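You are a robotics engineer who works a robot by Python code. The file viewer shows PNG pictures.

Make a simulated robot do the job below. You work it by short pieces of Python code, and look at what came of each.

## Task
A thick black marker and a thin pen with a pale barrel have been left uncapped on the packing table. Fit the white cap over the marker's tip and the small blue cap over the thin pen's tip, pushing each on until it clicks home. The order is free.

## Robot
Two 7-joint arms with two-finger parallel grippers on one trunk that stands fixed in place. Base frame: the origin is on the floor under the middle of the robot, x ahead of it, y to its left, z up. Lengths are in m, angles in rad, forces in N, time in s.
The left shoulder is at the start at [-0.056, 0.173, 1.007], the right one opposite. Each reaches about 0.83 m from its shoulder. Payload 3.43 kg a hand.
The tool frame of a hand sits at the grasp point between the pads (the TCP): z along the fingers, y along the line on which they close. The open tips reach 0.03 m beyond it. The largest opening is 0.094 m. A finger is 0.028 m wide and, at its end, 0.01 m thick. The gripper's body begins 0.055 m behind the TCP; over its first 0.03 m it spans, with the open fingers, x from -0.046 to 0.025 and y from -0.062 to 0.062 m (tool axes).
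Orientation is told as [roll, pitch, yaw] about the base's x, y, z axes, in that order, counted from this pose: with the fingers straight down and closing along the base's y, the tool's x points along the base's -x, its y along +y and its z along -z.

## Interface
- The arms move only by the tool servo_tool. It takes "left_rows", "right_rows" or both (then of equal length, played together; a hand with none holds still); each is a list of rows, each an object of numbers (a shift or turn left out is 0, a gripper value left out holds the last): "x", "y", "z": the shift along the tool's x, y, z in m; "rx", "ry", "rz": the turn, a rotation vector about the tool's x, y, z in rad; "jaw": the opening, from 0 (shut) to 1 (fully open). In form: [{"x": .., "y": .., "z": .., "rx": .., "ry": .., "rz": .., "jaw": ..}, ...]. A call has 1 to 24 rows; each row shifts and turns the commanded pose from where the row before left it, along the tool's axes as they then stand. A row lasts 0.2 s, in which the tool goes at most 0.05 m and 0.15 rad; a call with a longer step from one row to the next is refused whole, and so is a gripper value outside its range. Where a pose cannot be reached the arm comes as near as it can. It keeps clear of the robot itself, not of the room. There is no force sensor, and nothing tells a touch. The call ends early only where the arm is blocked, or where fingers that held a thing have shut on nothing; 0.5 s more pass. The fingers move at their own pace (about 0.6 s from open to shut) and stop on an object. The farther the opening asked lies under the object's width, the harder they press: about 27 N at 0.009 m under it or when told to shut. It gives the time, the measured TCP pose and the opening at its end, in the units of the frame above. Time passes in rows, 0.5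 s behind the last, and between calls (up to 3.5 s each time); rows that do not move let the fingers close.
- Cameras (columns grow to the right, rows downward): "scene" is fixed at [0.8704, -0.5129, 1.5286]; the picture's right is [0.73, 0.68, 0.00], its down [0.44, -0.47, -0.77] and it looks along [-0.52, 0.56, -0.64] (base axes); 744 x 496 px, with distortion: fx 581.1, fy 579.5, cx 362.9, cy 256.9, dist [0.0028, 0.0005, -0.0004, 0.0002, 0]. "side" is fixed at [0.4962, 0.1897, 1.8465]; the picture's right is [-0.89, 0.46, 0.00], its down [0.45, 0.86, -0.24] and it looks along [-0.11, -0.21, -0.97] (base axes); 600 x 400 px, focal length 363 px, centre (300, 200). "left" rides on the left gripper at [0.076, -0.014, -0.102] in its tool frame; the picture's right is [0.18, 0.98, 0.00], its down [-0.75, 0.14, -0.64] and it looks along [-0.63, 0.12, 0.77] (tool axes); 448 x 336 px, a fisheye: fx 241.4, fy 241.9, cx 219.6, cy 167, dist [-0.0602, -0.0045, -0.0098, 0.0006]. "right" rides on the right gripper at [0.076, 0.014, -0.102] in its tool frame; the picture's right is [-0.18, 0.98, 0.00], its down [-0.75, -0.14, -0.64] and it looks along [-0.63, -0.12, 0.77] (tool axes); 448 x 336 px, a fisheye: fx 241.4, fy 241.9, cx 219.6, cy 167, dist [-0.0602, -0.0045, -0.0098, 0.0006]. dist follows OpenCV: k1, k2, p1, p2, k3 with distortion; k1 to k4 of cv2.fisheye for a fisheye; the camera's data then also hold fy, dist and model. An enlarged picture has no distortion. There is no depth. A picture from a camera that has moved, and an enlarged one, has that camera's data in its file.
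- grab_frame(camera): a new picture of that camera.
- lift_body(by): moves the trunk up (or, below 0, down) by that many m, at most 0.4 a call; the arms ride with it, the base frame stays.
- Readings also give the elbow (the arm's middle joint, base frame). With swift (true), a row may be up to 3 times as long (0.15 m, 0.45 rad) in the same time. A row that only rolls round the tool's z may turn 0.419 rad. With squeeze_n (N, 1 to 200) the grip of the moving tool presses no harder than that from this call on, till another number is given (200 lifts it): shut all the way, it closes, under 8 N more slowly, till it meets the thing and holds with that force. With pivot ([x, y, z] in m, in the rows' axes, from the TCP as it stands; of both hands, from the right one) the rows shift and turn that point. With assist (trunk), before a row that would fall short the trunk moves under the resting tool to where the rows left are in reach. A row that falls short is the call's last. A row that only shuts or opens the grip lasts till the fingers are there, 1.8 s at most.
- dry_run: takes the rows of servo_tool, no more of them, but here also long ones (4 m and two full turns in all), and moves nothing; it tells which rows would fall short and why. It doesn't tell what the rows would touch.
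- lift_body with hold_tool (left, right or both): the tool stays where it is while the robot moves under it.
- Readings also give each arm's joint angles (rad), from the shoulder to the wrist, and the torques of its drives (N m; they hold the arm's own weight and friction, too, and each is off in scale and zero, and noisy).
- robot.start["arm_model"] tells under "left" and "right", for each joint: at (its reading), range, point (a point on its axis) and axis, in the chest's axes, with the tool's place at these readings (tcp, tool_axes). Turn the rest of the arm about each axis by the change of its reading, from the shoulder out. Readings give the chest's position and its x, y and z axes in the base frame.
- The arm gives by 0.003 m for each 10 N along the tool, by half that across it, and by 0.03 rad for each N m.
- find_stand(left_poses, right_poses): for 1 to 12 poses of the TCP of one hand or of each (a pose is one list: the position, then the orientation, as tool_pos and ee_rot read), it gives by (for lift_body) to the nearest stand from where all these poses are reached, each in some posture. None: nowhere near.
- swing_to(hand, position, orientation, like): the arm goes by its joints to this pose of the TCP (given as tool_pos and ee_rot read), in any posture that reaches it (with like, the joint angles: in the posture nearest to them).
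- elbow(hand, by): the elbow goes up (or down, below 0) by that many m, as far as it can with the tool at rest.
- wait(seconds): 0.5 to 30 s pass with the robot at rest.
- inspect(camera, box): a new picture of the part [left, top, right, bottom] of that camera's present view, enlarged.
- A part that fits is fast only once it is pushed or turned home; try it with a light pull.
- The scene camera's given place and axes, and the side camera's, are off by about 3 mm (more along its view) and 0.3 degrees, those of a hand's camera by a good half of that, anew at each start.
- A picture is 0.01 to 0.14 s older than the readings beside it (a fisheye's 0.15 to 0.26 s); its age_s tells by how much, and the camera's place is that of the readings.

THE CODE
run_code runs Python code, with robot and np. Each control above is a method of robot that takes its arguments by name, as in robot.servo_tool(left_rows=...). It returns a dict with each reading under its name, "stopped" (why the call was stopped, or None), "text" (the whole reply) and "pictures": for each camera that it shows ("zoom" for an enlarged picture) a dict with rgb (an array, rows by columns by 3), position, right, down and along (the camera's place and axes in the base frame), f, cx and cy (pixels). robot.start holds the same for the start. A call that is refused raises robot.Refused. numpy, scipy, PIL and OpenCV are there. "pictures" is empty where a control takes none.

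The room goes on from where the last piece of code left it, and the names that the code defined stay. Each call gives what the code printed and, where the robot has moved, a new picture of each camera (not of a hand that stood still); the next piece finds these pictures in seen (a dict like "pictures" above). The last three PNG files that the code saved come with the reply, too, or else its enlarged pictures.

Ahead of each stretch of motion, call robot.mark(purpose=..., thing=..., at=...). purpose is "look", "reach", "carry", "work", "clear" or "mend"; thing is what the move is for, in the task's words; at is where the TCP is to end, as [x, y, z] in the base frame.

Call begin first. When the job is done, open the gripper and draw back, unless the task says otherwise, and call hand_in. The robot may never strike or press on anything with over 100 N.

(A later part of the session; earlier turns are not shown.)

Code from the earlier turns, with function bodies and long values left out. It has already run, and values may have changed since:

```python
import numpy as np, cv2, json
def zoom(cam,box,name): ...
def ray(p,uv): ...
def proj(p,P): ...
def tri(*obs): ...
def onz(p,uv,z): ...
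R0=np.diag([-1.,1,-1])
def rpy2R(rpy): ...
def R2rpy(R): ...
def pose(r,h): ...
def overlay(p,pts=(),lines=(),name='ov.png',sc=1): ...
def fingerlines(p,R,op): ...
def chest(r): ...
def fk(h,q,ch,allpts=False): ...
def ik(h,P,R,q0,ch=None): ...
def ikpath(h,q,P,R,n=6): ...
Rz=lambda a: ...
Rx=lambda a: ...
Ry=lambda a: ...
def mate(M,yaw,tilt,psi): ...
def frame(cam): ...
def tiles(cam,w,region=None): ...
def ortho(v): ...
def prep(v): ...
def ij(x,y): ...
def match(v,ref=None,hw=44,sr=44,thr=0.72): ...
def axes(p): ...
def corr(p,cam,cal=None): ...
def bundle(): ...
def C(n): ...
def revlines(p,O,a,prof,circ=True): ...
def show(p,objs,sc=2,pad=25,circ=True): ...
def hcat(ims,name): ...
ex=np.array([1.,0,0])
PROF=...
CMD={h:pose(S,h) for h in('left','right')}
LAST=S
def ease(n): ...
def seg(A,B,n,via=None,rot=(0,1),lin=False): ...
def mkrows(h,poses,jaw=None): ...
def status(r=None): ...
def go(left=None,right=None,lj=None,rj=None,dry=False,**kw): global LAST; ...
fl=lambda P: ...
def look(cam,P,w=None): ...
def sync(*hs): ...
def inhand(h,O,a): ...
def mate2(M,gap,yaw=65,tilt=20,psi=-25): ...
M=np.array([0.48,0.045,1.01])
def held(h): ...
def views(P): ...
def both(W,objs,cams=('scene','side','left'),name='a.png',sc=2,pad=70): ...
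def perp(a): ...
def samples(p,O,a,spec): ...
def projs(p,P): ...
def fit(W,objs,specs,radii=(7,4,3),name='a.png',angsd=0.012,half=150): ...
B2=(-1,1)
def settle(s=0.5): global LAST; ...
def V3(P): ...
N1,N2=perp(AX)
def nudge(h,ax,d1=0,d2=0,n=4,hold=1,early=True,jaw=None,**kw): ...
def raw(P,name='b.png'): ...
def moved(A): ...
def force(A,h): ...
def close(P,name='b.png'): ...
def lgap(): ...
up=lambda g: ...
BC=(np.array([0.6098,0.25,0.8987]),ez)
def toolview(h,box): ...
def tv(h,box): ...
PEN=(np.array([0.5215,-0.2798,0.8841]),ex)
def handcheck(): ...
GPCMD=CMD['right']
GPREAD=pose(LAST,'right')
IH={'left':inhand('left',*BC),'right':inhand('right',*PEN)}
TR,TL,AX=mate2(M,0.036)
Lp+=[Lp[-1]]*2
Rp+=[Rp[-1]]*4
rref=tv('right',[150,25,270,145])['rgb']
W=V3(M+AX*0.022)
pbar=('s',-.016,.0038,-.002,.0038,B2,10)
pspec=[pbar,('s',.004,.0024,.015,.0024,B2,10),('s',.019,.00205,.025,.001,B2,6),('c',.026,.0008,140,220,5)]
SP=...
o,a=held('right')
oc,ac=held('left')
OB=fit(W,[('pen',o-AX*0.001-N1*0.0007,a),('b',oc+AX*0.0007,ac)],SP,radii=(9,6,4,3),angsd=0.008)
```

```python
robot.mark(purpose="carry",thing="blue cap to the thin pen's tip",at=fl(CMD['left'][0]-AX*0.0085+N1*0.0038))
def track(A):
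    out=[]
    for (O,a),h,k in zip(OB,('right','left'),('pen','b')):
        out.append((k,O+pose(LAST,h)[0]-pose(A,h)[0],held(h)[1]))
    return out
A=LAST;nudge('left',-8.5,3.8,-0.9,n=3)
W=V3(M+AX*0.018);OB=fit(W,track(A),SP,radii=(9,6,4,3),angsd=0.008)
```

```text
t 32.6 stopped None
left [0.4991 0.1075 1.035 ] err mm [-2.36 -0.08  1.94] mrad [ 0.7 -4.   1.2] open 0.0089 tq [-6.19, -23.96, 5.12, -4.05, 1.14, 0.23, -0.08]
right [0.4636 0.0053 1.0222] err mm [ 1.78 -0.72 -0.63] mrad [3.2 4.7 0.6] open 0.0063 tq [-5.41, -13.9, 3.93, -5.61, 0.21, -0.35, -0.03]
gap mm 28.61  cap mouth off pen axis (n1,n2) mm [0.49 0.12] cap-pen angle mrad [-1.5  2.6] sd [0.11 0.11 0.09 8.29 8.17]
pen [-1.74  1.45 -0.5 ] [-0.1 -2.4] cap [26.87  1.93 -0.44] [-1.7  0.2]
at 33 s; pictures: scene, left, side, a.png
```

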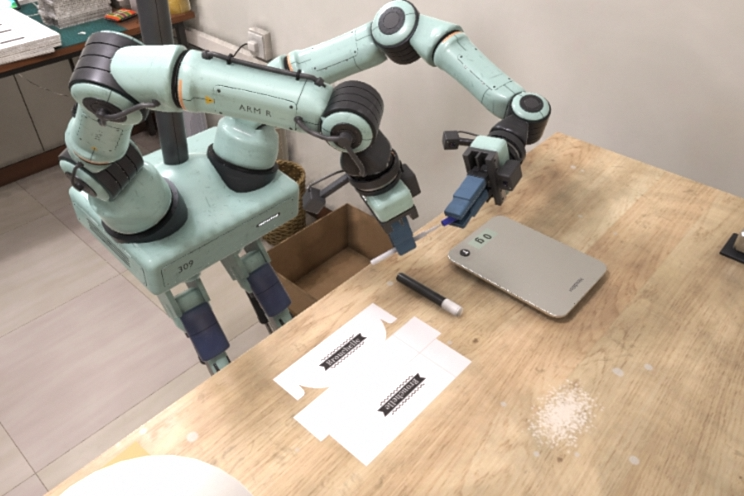

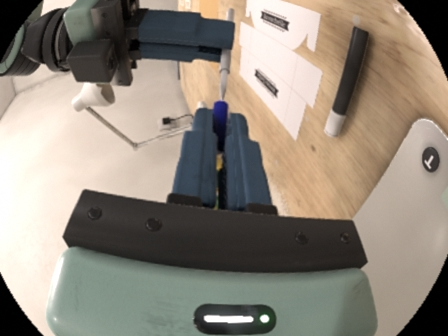

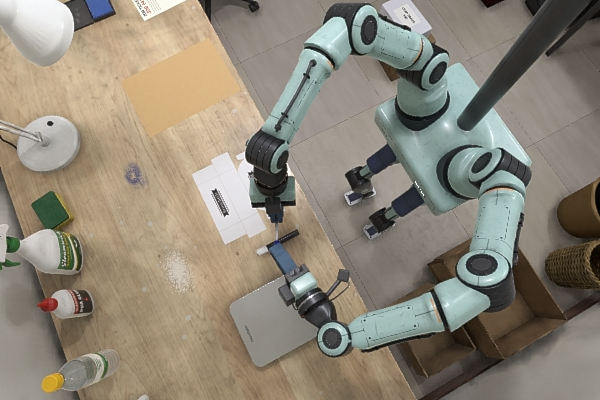

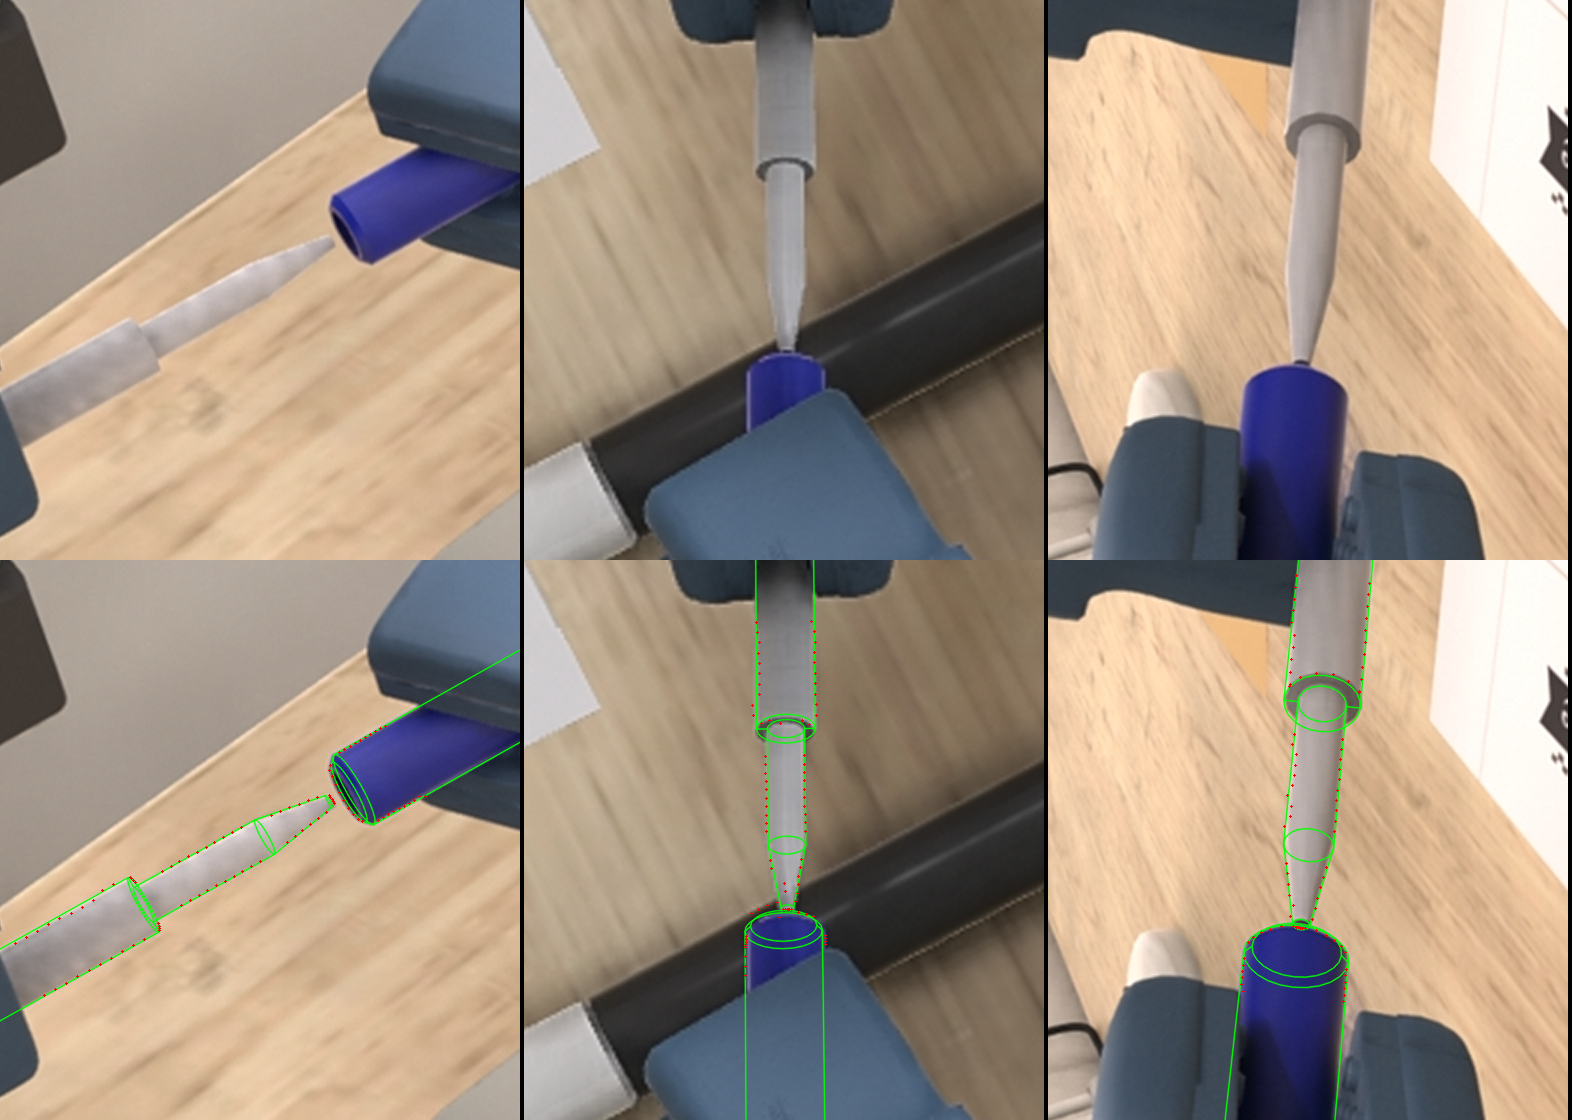

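```python
robot.mark(purpose="work",thing="push the blue cap onto the thin pen",at=fl(CMD['left'][0]-AX*0.029))
PRE=LAST;nudge('left',-29,-0.3,-0.1,n=8)
moved(PRE);print(force(PRE,'left'),force(PRE,'right'));W=raw(M);cl=close(held('left')[0],'c.png');g0=lgap()
```

```text
t 34.6 stopped None
left [0.4884 0.0846 1.0246] err mm [-1.29  1.55  1.58] mrad [ 1.6 -2.9  1.4] open 0.0089 tq [-8.06, -22.67, 5.96, -2.87, 1.11, 0.6, -0.07]
right [0.4617 0.0047 1.0216] err mm [-0.12 -1.32 -1.23] mrad [ 0.9  6.8 -2.1] open 0.0063 tq [-6.43, -14.2, 4.8, -5.78, 0.55, -0.84, -0.06]
left moved (ax,n1,n2) [-27.31  -0.02  -1.1 ] dtq [-1.87  1.29  0.84  1.18 -0.03  0.37  0.01]
right moved (ax,n1,n2) [-1.47 -1.47 -0.1 ] dtq [-1.02 -0.3   0.87 -0.17  0.34 -0.49 -0.03]
[-3.9  0.5  0.5] [ 2.6 -0.1 -0.3]
at 35 s; pictures: scene, left, side, b.png, c.png
```

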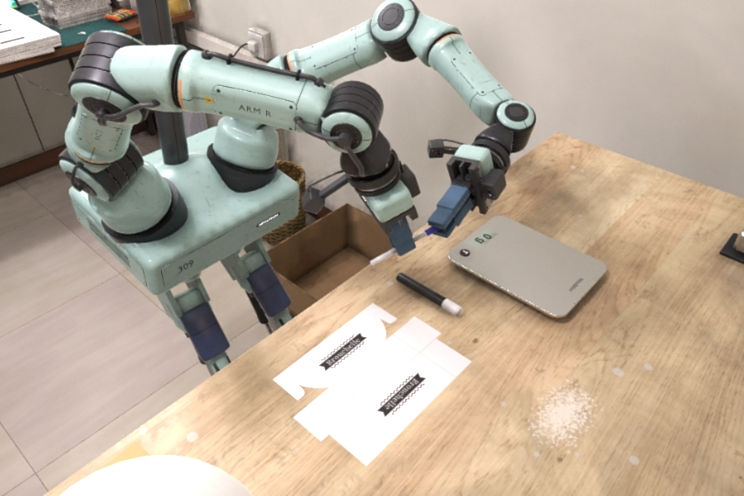

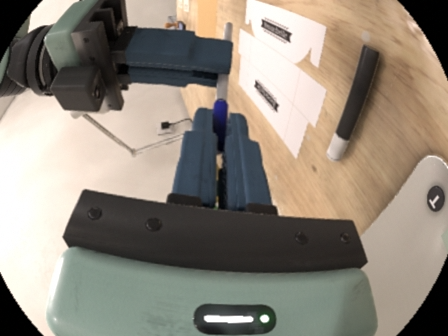

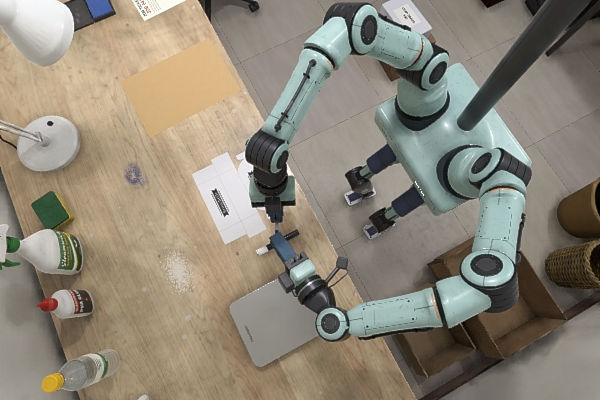

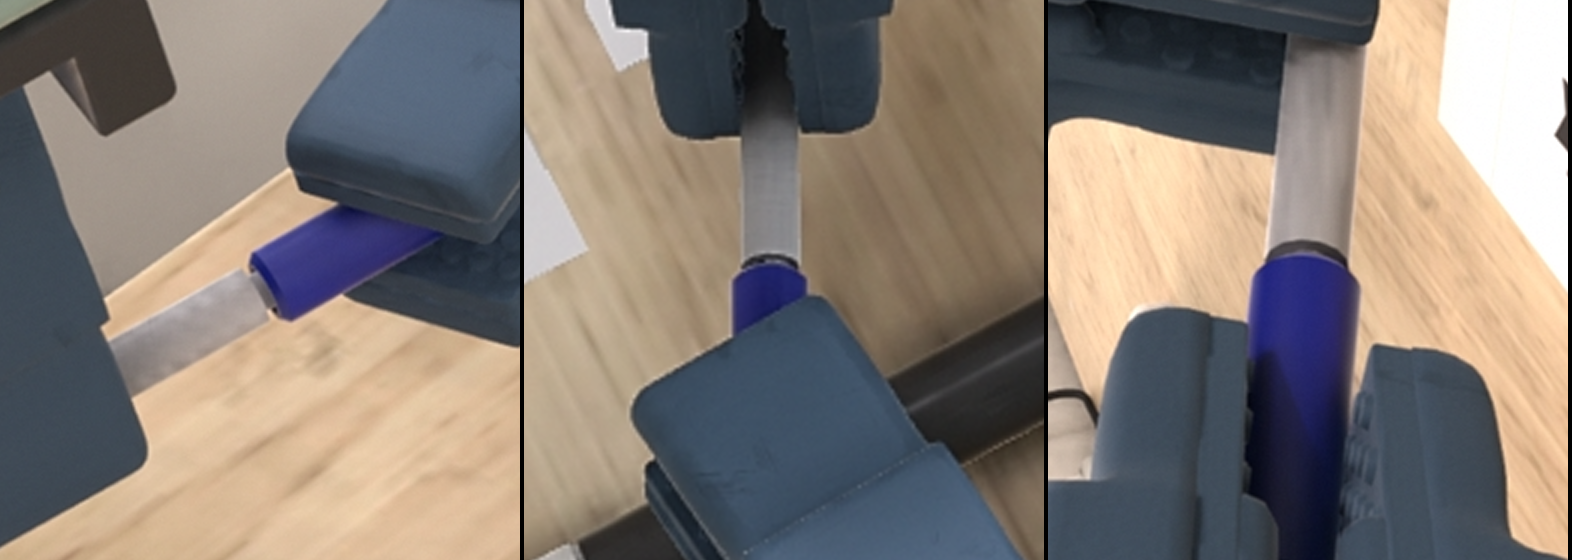

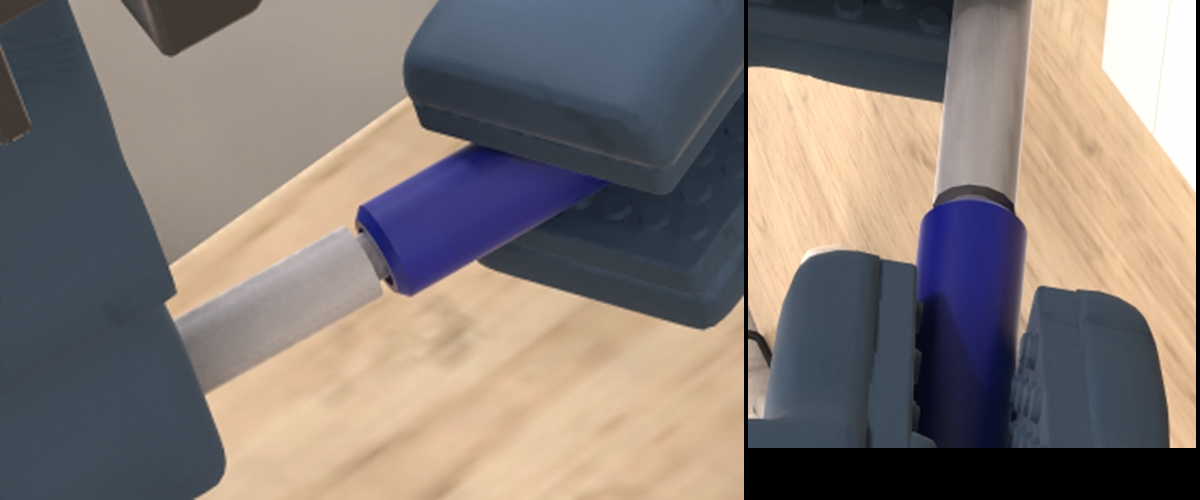

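```python
robot.mark(purpose="work",thing="press the blue cap home on the thin pen",at=fl(CMD['left'][0]-AX*0.011))
nudge('left',-11,n=4)
moved(PRE);print(force(PRE,'left'),force(PRE,'right'));W=raw(M-AX*0.004);cl=close(held('left')[0],'c.png');g1=lgap()
```

```text
t 35.8 stopped None
left [0.4877 0.0788 1.022 ] err mm [2.38 5.12 2.75] mrad [ 1.8 -4.9 11.4] open 0.0089 tq [-13.73, -17.67, 7.26, 0.15, 0.6, 1.33, -0.07]
right [0.4623 0.0008 1.0205] err mm [ 0.48 -5.22 -2.33] mrad [-12.5  11.1  -4.8] open 0.0063 tq [-10.76, -14.53, 7.87, -7.47, 1.57, -2.78, 0.05]
left moved (ax,n1,n2) [-33.42   1.8   -1.64] dtq [-7.54  6.29  2.14  4.2  -0.54  1.1   0.01]
right moved (ax,n1,n2) [-4.93  0.72 -0.01] dtq [-5.35 -0.63  3.94 -1.86  1.36 -2.43  0.08]
[-15.3   3.1  -0.4] [12.3  0.7 -0.9]
at 36 s; pictures: scene, right, left, side, b.png, c.png
```

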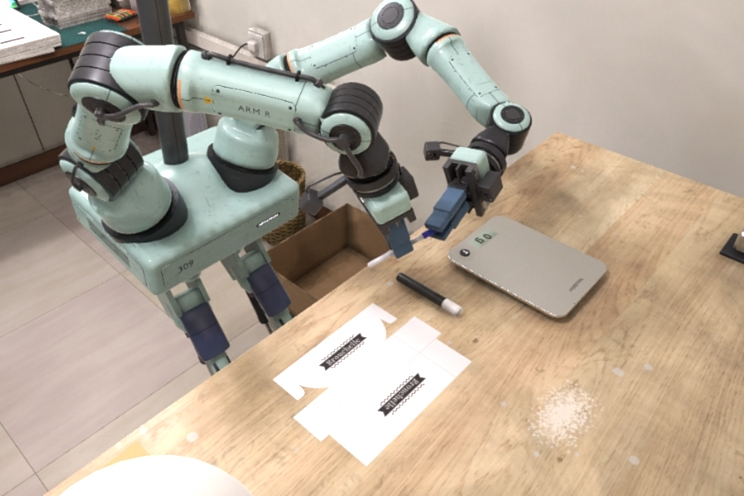

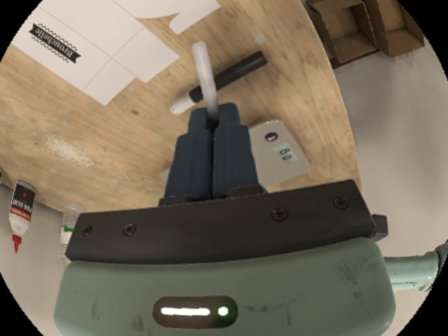

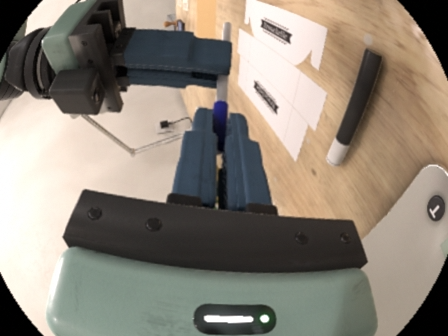

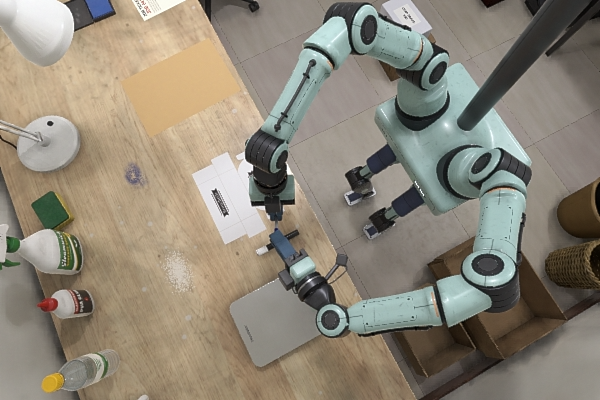

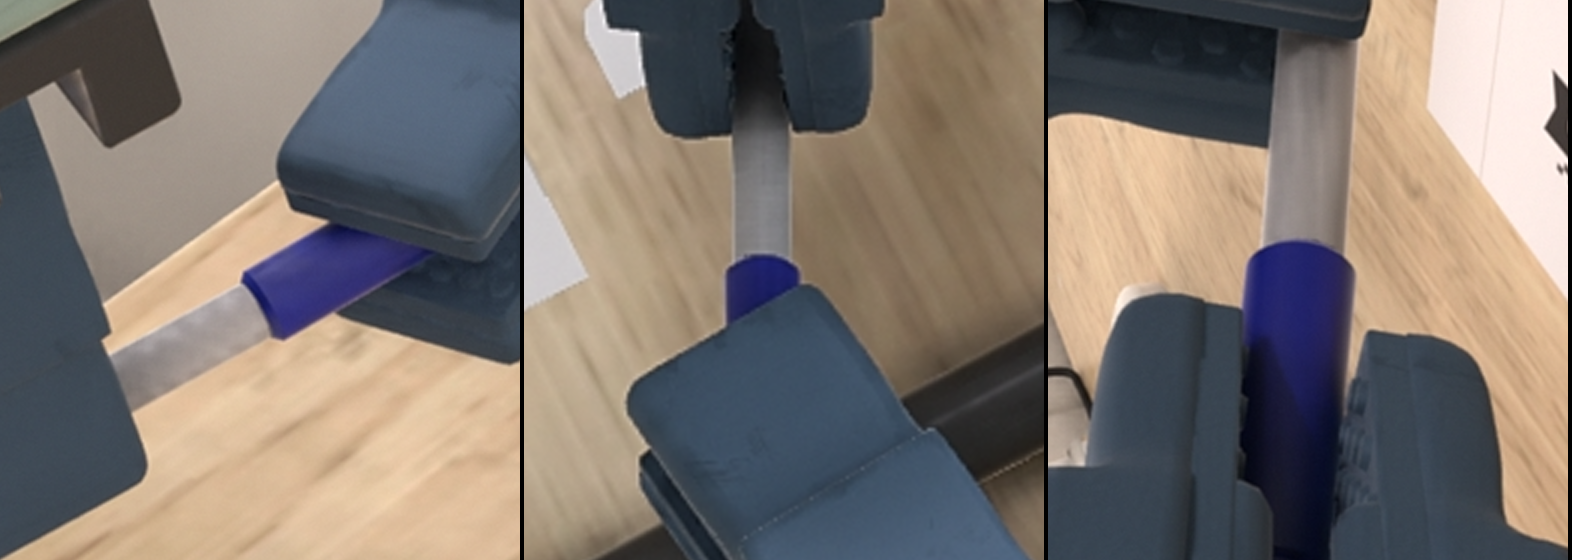

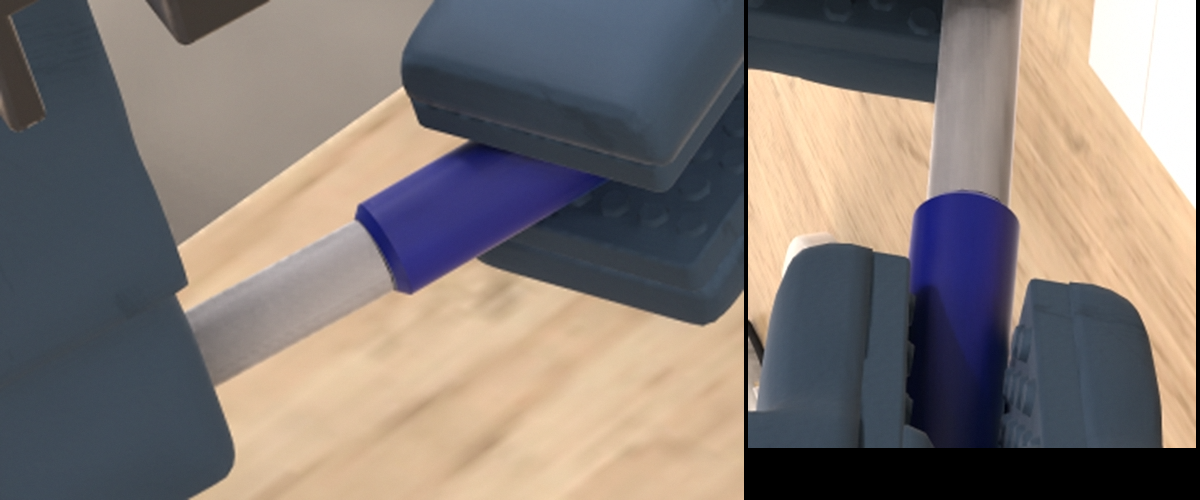

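```python
robot.mark(purpose="work",thing="light pull to check the blue cap",at=fl(CMD['left'][0]+AX*0.0148))
nudge('left',14.8,n=4)
moved(PRE);print(force(PRE,'left'),force(PRE,'right'));cl=close(held('left')[0],'c.png');g2=lgap()
up2=lambda g:cv2.resize((255*(g[120:240,150:300]/255.)**0.6).astype(np.uint8),None,fx=3,fy=3,interpolation=cv2.INTER_CUBIC)
hcat([up2(g0),up2(g1),up2(g2)],'a.png')
```

```text
t 36.9 stopped None
left [0.4886 0.0849 1.0262] err mm [-2.6  -1.38  1.88] mrad [-0.3 -3.1 -1.9] open 0.0089 tq [-6.25, -23.07, 4.9, -5.01, 0.98, 0.07, -0.01]
right [0.4627 0.0063 1.0232] err mm [0.88 0.28 0.37] mrad [ 2.7 -1.2 -3.5] open 0.0063 tq [-5.24, -13.28, 3.78, -5.39, 0.18, 0.04, -0.04]
left moved (ax,n1,n2) [-26.43   0.03   0.28] dtq [-0.06  0.89 -0.22 -0.96 -0.16 -0.16  0.07]
right moved (ax,n1,n2) [ 0.84 -1.24  0.76] dtq [ 0.17  0.62 -0.15  0.22 -0.03  0.39 -0.01]
[ 1.   0.2 -0.6] [-1.3 -0.8  0.1]
at 37 s; pictures: scene, right, left, side, c.png, a.png
```

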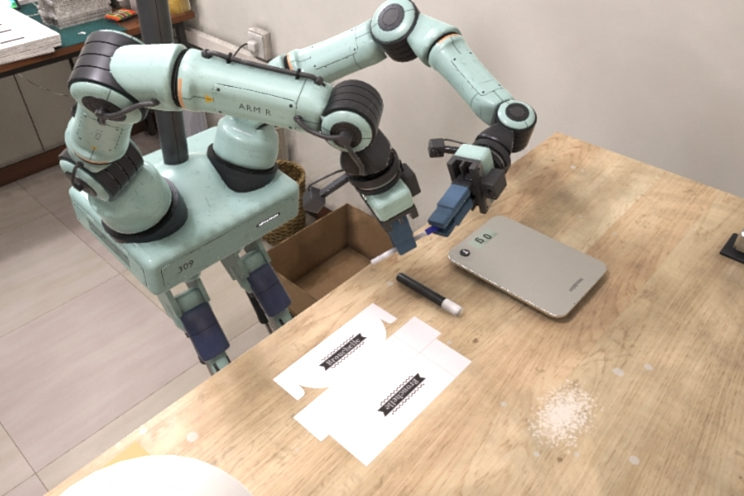

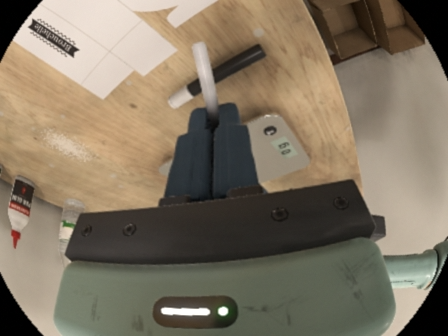

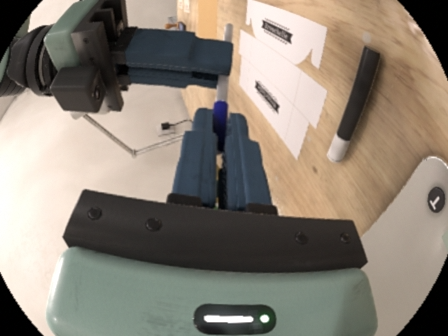

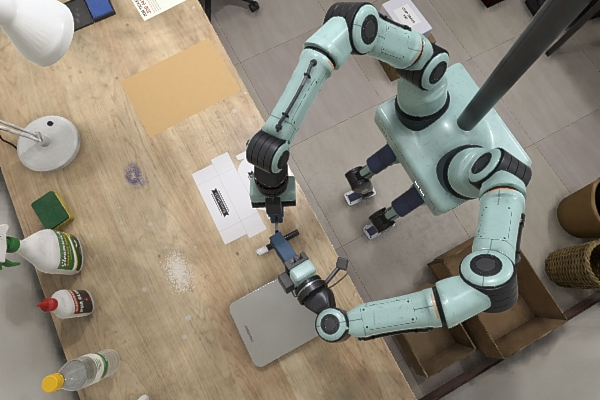

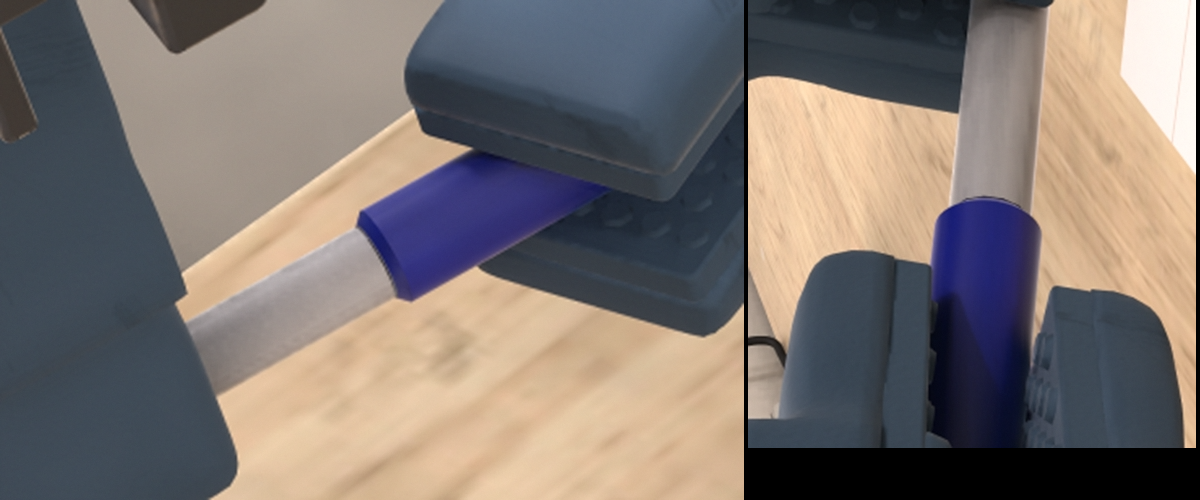

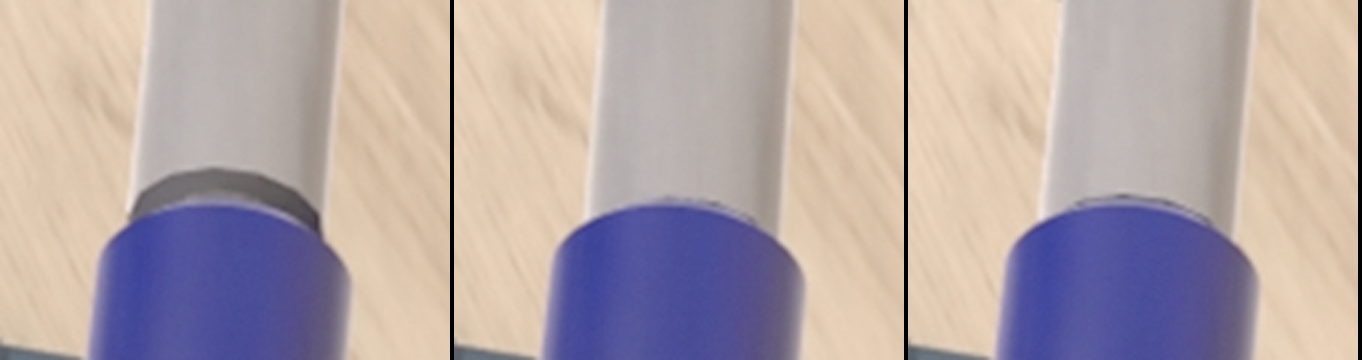

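```python
robot.mark(purpose="work",thing="light pull to check the blue cap",at=fl(CMD['left'][0]+AX*0.0016))
nudge('left',1.6,n=1)
moved(PRE);print(force(PRE,'left'),force(PRE,'right'));cl=close(held('left')[0],'c.png');g3=lgap()
hcat([up2(g1),up2(g2),up2(g3)],'a.png');hcat([rref,tv('right',[150,25,270,145])['rgb']],'b.png')
```

```text
t 37.5 stopped None
left [0.489  0.0853 1.0267] err mm [-2.83 -2.34  1.83] mrad [ 2.4  1.1 -3.4] open 0.0089 tq [-6.09, -23.5, 5.04, -5.92, 1.22, -0.08, 0.01]
right [0.463  0.0067 1.0235] err mm [1.18 0.68 0.67] mrad [ 6.3 -2.9 -4.5] open 0.0063 tq [-4.58, -13.72, 3.26, -4.6, 0.04, 0.43, -0.07]
left moved (ax,n1,n2) [-25.76   0.23   0.57] dtq [ 0.1   0.46 -0.08 -1.87  0.08 -0.31  0.09]
right moved (ax,n1,n2) [ 1.4  -1.14  0.87] dtq [ 0.83  0.18 -0.67  1.01 -0.17  0.78 -0.04]
[2.7 0.5 0.2] [-3.2 -1.4  0.1]
at 37 s; pictures: scene, side, c.png, a.png, b.png
```

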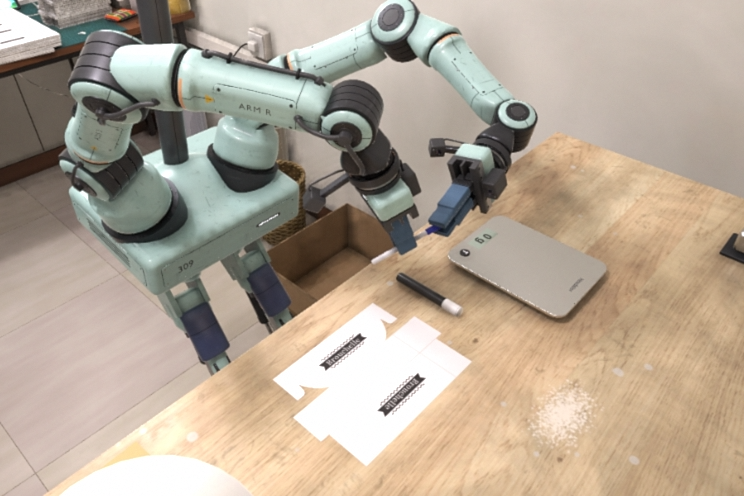

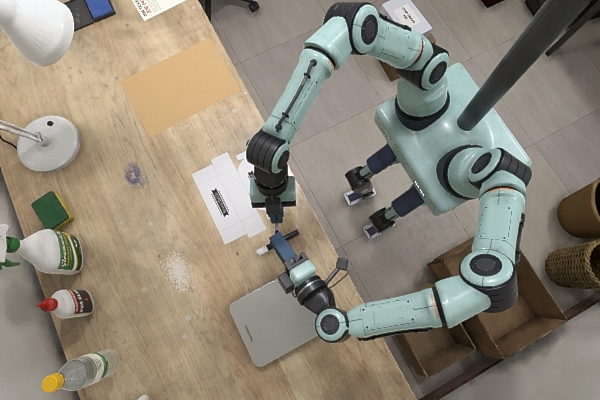

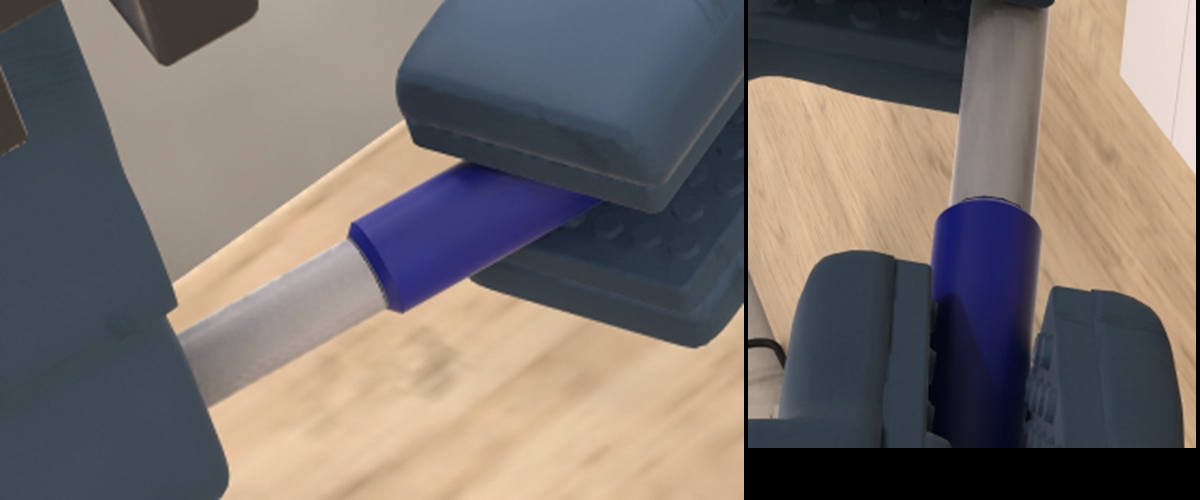

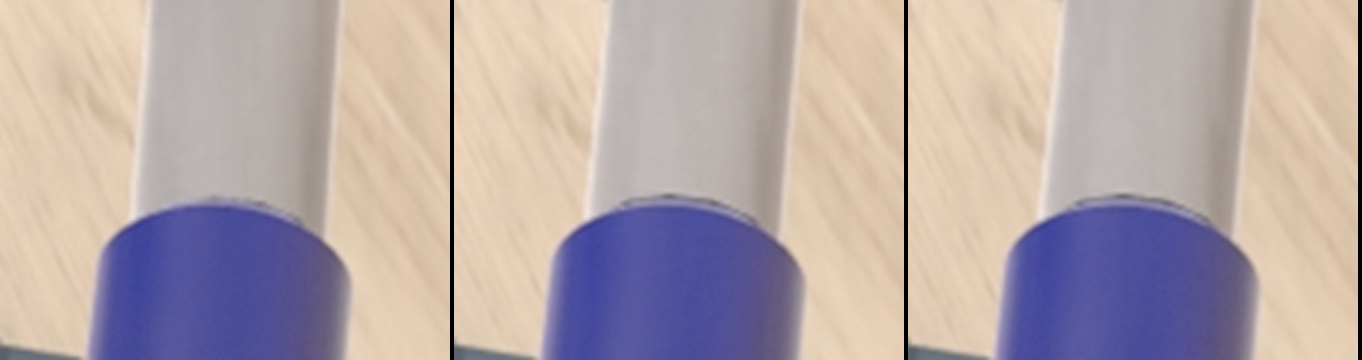

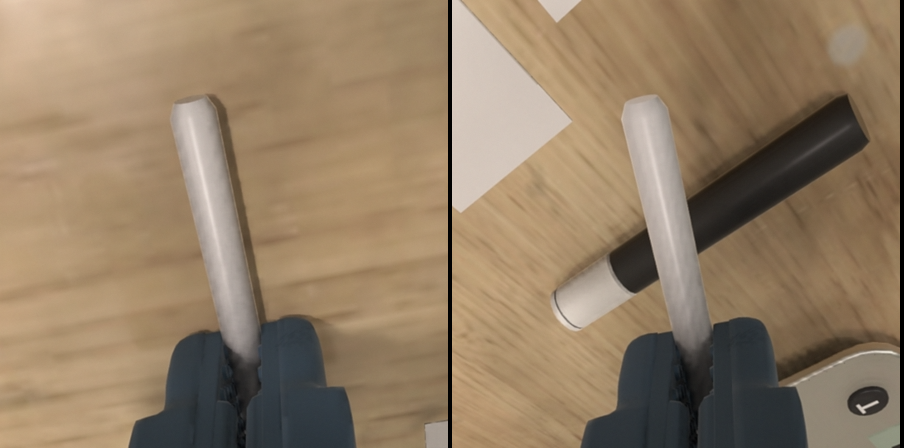

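```python
LE=(CMD['left'][0]+AX*0.11+[-0.03,0,0.04],CMD['left'][1])
Lp=seg(CMD['left'],LE,7,via=[CMD['left'][0]+AX*0.07])
PP=GPCMD[0]+[0,0,0.002]
Rp=[CMD['right']]*2+seg(CMD['right'],(PP,R0),16,via=[CMD['right'][0]-AX*0.08,PP+[0,0,0.10]],rot=(0.03,0.9));Rp+=[Rp[-1]]
Lp+=[Lp[-1]]*(len(Rp)-len(Lp))
t=robot.dry_run(left_rows=mkrows('left',Lp),right_rows=mkrows('right',Rp))['text'];print(t)
if t.startswith('every row'):
    robot.mark(purpose="clear",thing="blue cap",at=fl(LE[0]))
    go([CMD['left']],lj={0:0.6})
    robot.mark(purpose="carry",thing="capped thin pen back to the table",at=fl(PP))
    go(Lp,Rp)
    d=look('scene',PEN[0]-[0.01,0,-0.005]);overlay(d,lines=revlines(d,*PEN,PROF['pen'][:2])+revlines(d,PEN[0]+[0.0005,0,0.0009],ex,PROF['b']),name='a.png',sc=2)
    print(GPREAD[0])
```

```text
every row is in reach
t 38.2 stopped None
left [0.49   0.087  1.0249] err mm [-1.83 -0.64  0.03] mrad [ 2.4  1.1 -3.4] open 0.0564 tq [-6.43, -23.5, 5.29, -3.91, 1.09, 0.26, -0.08]
right [0.4615 0.0056 1.0231] err mm [-0.32 -0.42  0.27] mrad [ 2.5  0.9 -0.8] open 0.0063 tq [-5.45, -13.82, 3.96, -5.71, 0.19, -0.38, -0.03]
t 42.3 stopped None
left [0.5033 0.1824 1.1037] err mm [-2.2   1.11  1.1 ] mrad [ 2.4  1.1 -3.4] open 0.0564 tq [-6.24, -24.64, 4.3, -4.26, 1.14, 0.15, -0.05]
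right [ 0.4869 -0.2821  0.9116] err mm [ 0.9 -2.3  1.3] mrad [ 3. -3.  0.] open 0.0063 tq [-4.9, -15.74, 1.95, -5.24, 0.0, -0.03, -0.05]
[ 0.4855 -0.2793  0.9109]
at 42 s; pictures: scene, right, left, side, a.png
```

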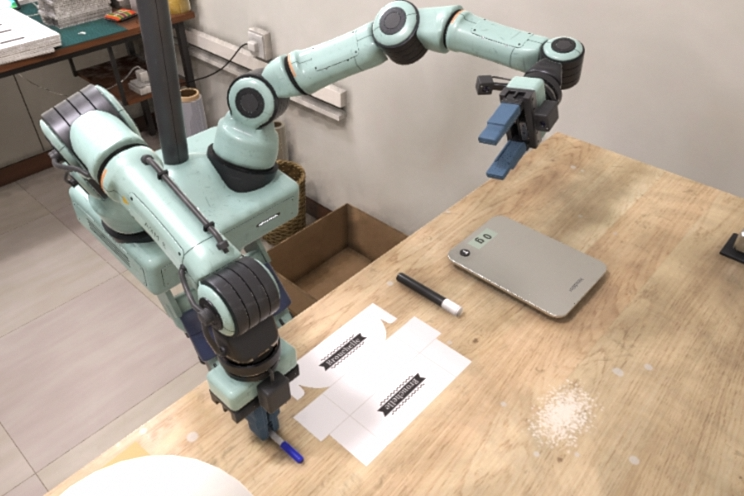

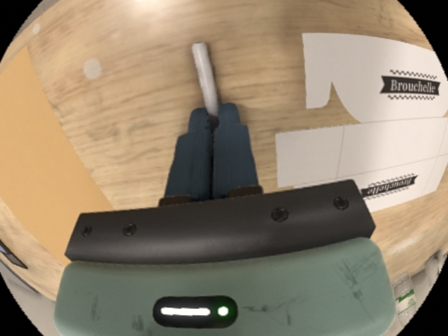

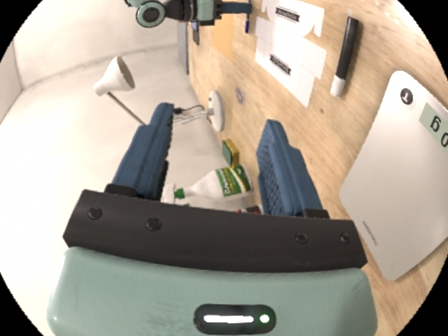

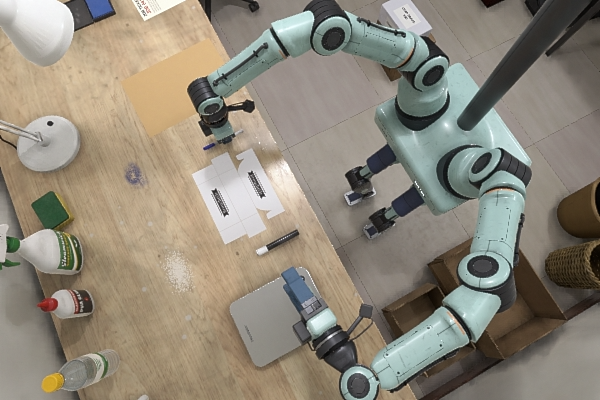

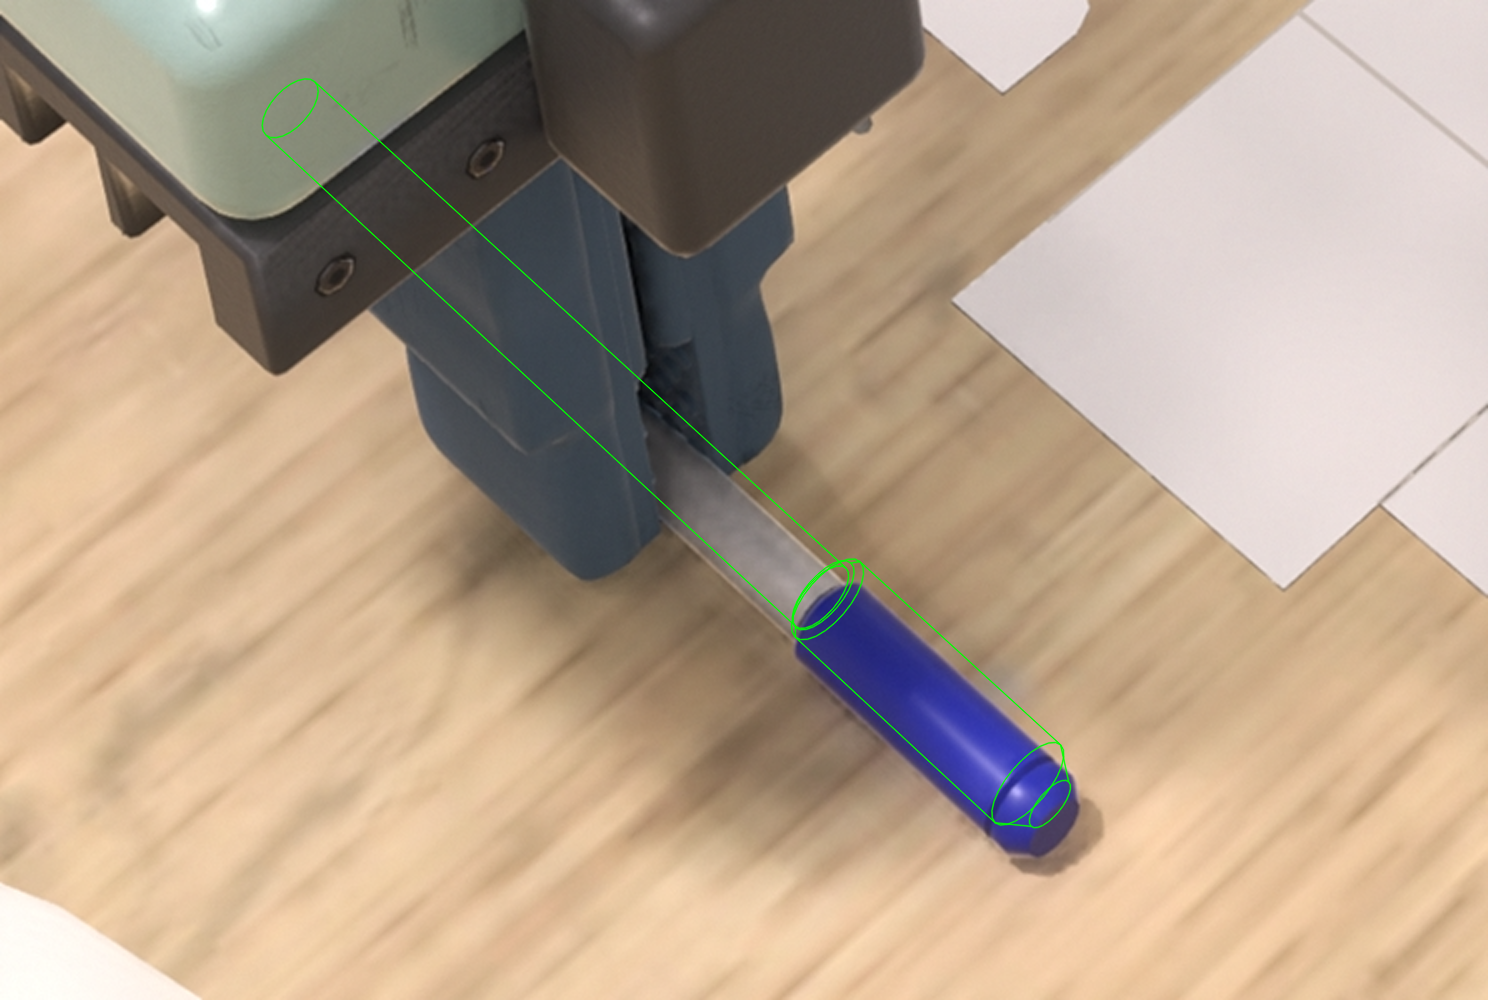

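```python
RE=(PP+[-0.05,0,0.15],R0)
robot.mark(purpose="clear",thing="capped thin pen",at=fl(RE[0]))
Rp=[CMD['right']]+seg(CMD['right'],RE,6,via=[PP+[0,0,0.08]]);Rp+=[Rp[-1]]
go(right=Rp,rj={0:0.35})
settle(1.0)
hcat([look('scene',[0.493,0.05,0.888])['rgb'],look('scene',[0.495,-0.281,0.884],140)['rgb']],'a.png')
hcat([look('side',[0.493,0.05,0.888],70)['rgb'],look('side',[0.495,-0.281,0.884],70)['rgb']],'b.png')
```

```text
t 44.4 stopped None
left [0.5031 0.1824 1.1036] err mm [-2.4   1.11  1.  ] mrad [ 2.4  1.1 -3.4] open 0.0564 tq [-6.57, -25.0, 4.07, -4.23, 1.14, 0.14, -0.03]
right [ 0.4351 -0.282   1.0618] err mm [-0.9 -2.2  1.5] mrad [ 2. -5.  0.] open 0.0331 tq [-4.36, -12.53, 2.22, -5.92, -0.02, 0.06, 0.0]
t 45.4 stopped None
left [0.5033 0.1823 1.1036] err mm [-2.2   1.01  1.  ] mrad [ 2.4  1.1 -3.4] open 0.0564 tq [-6.37, -24.47, 4.36, -4.39, 1.17, 0.12, -0.04]
right [ 0.4351 -0.2828  1.0616] err mm [-0.9 -3.   1.3] mrad [ 3. -3.  0.] open 0.0331 tq [-4.2, -12.75, 2.1, -5.85, -0.02, -0.02, -0.02]
at 45 s; pictures: scene, right, side, a.png, b.png
```

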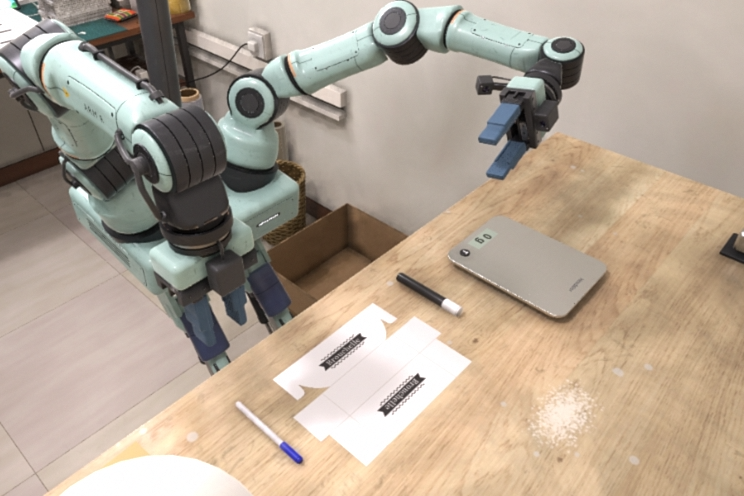

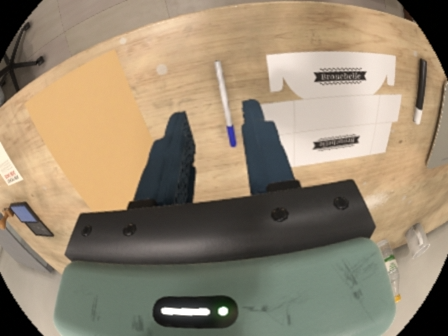

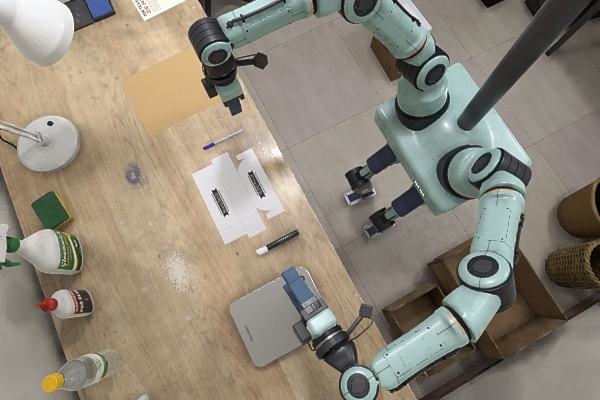

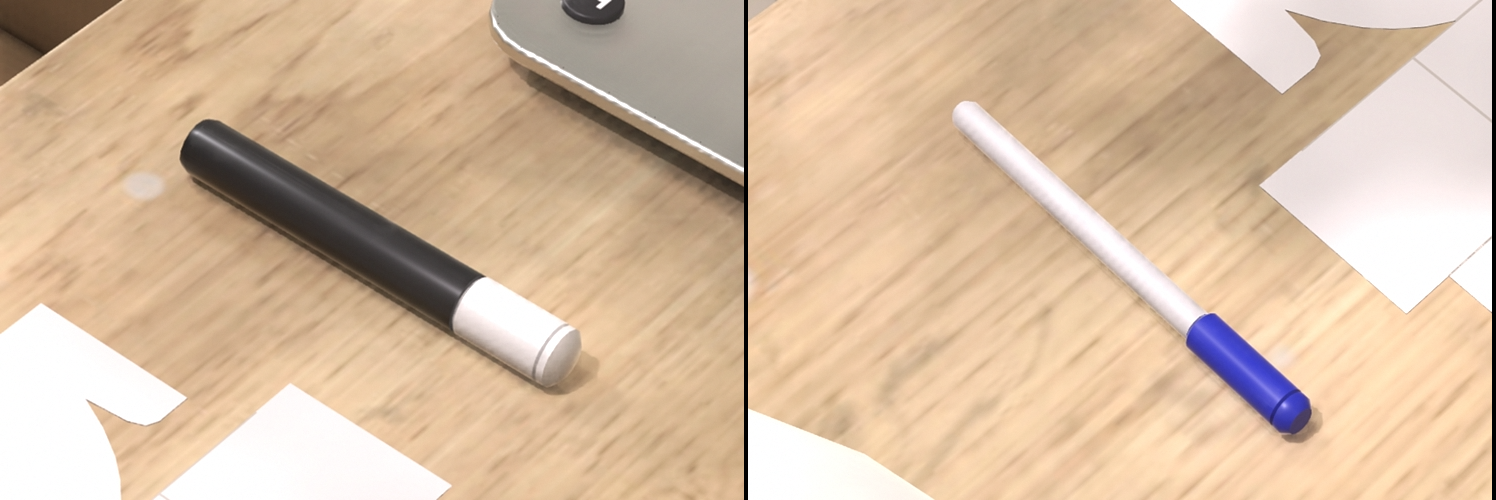

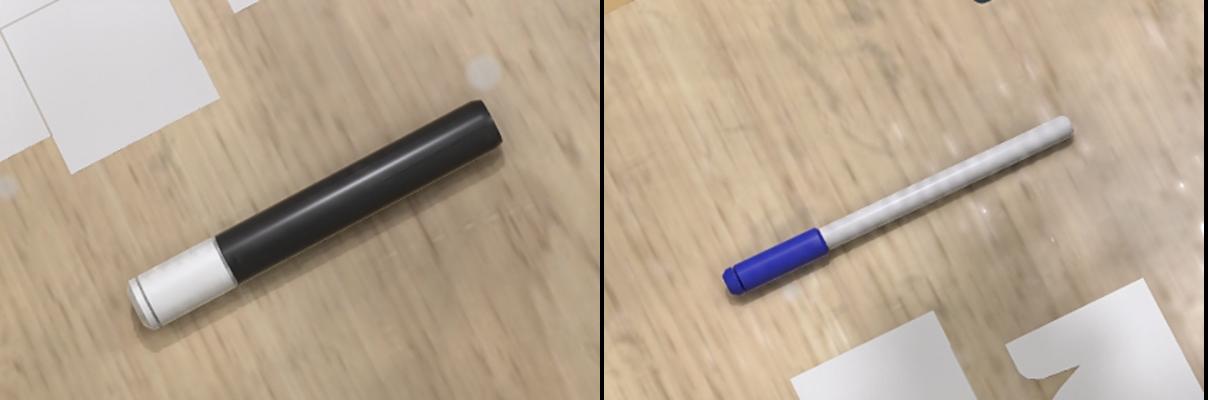

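Request:
hand_in()

```text
Handed in.
```

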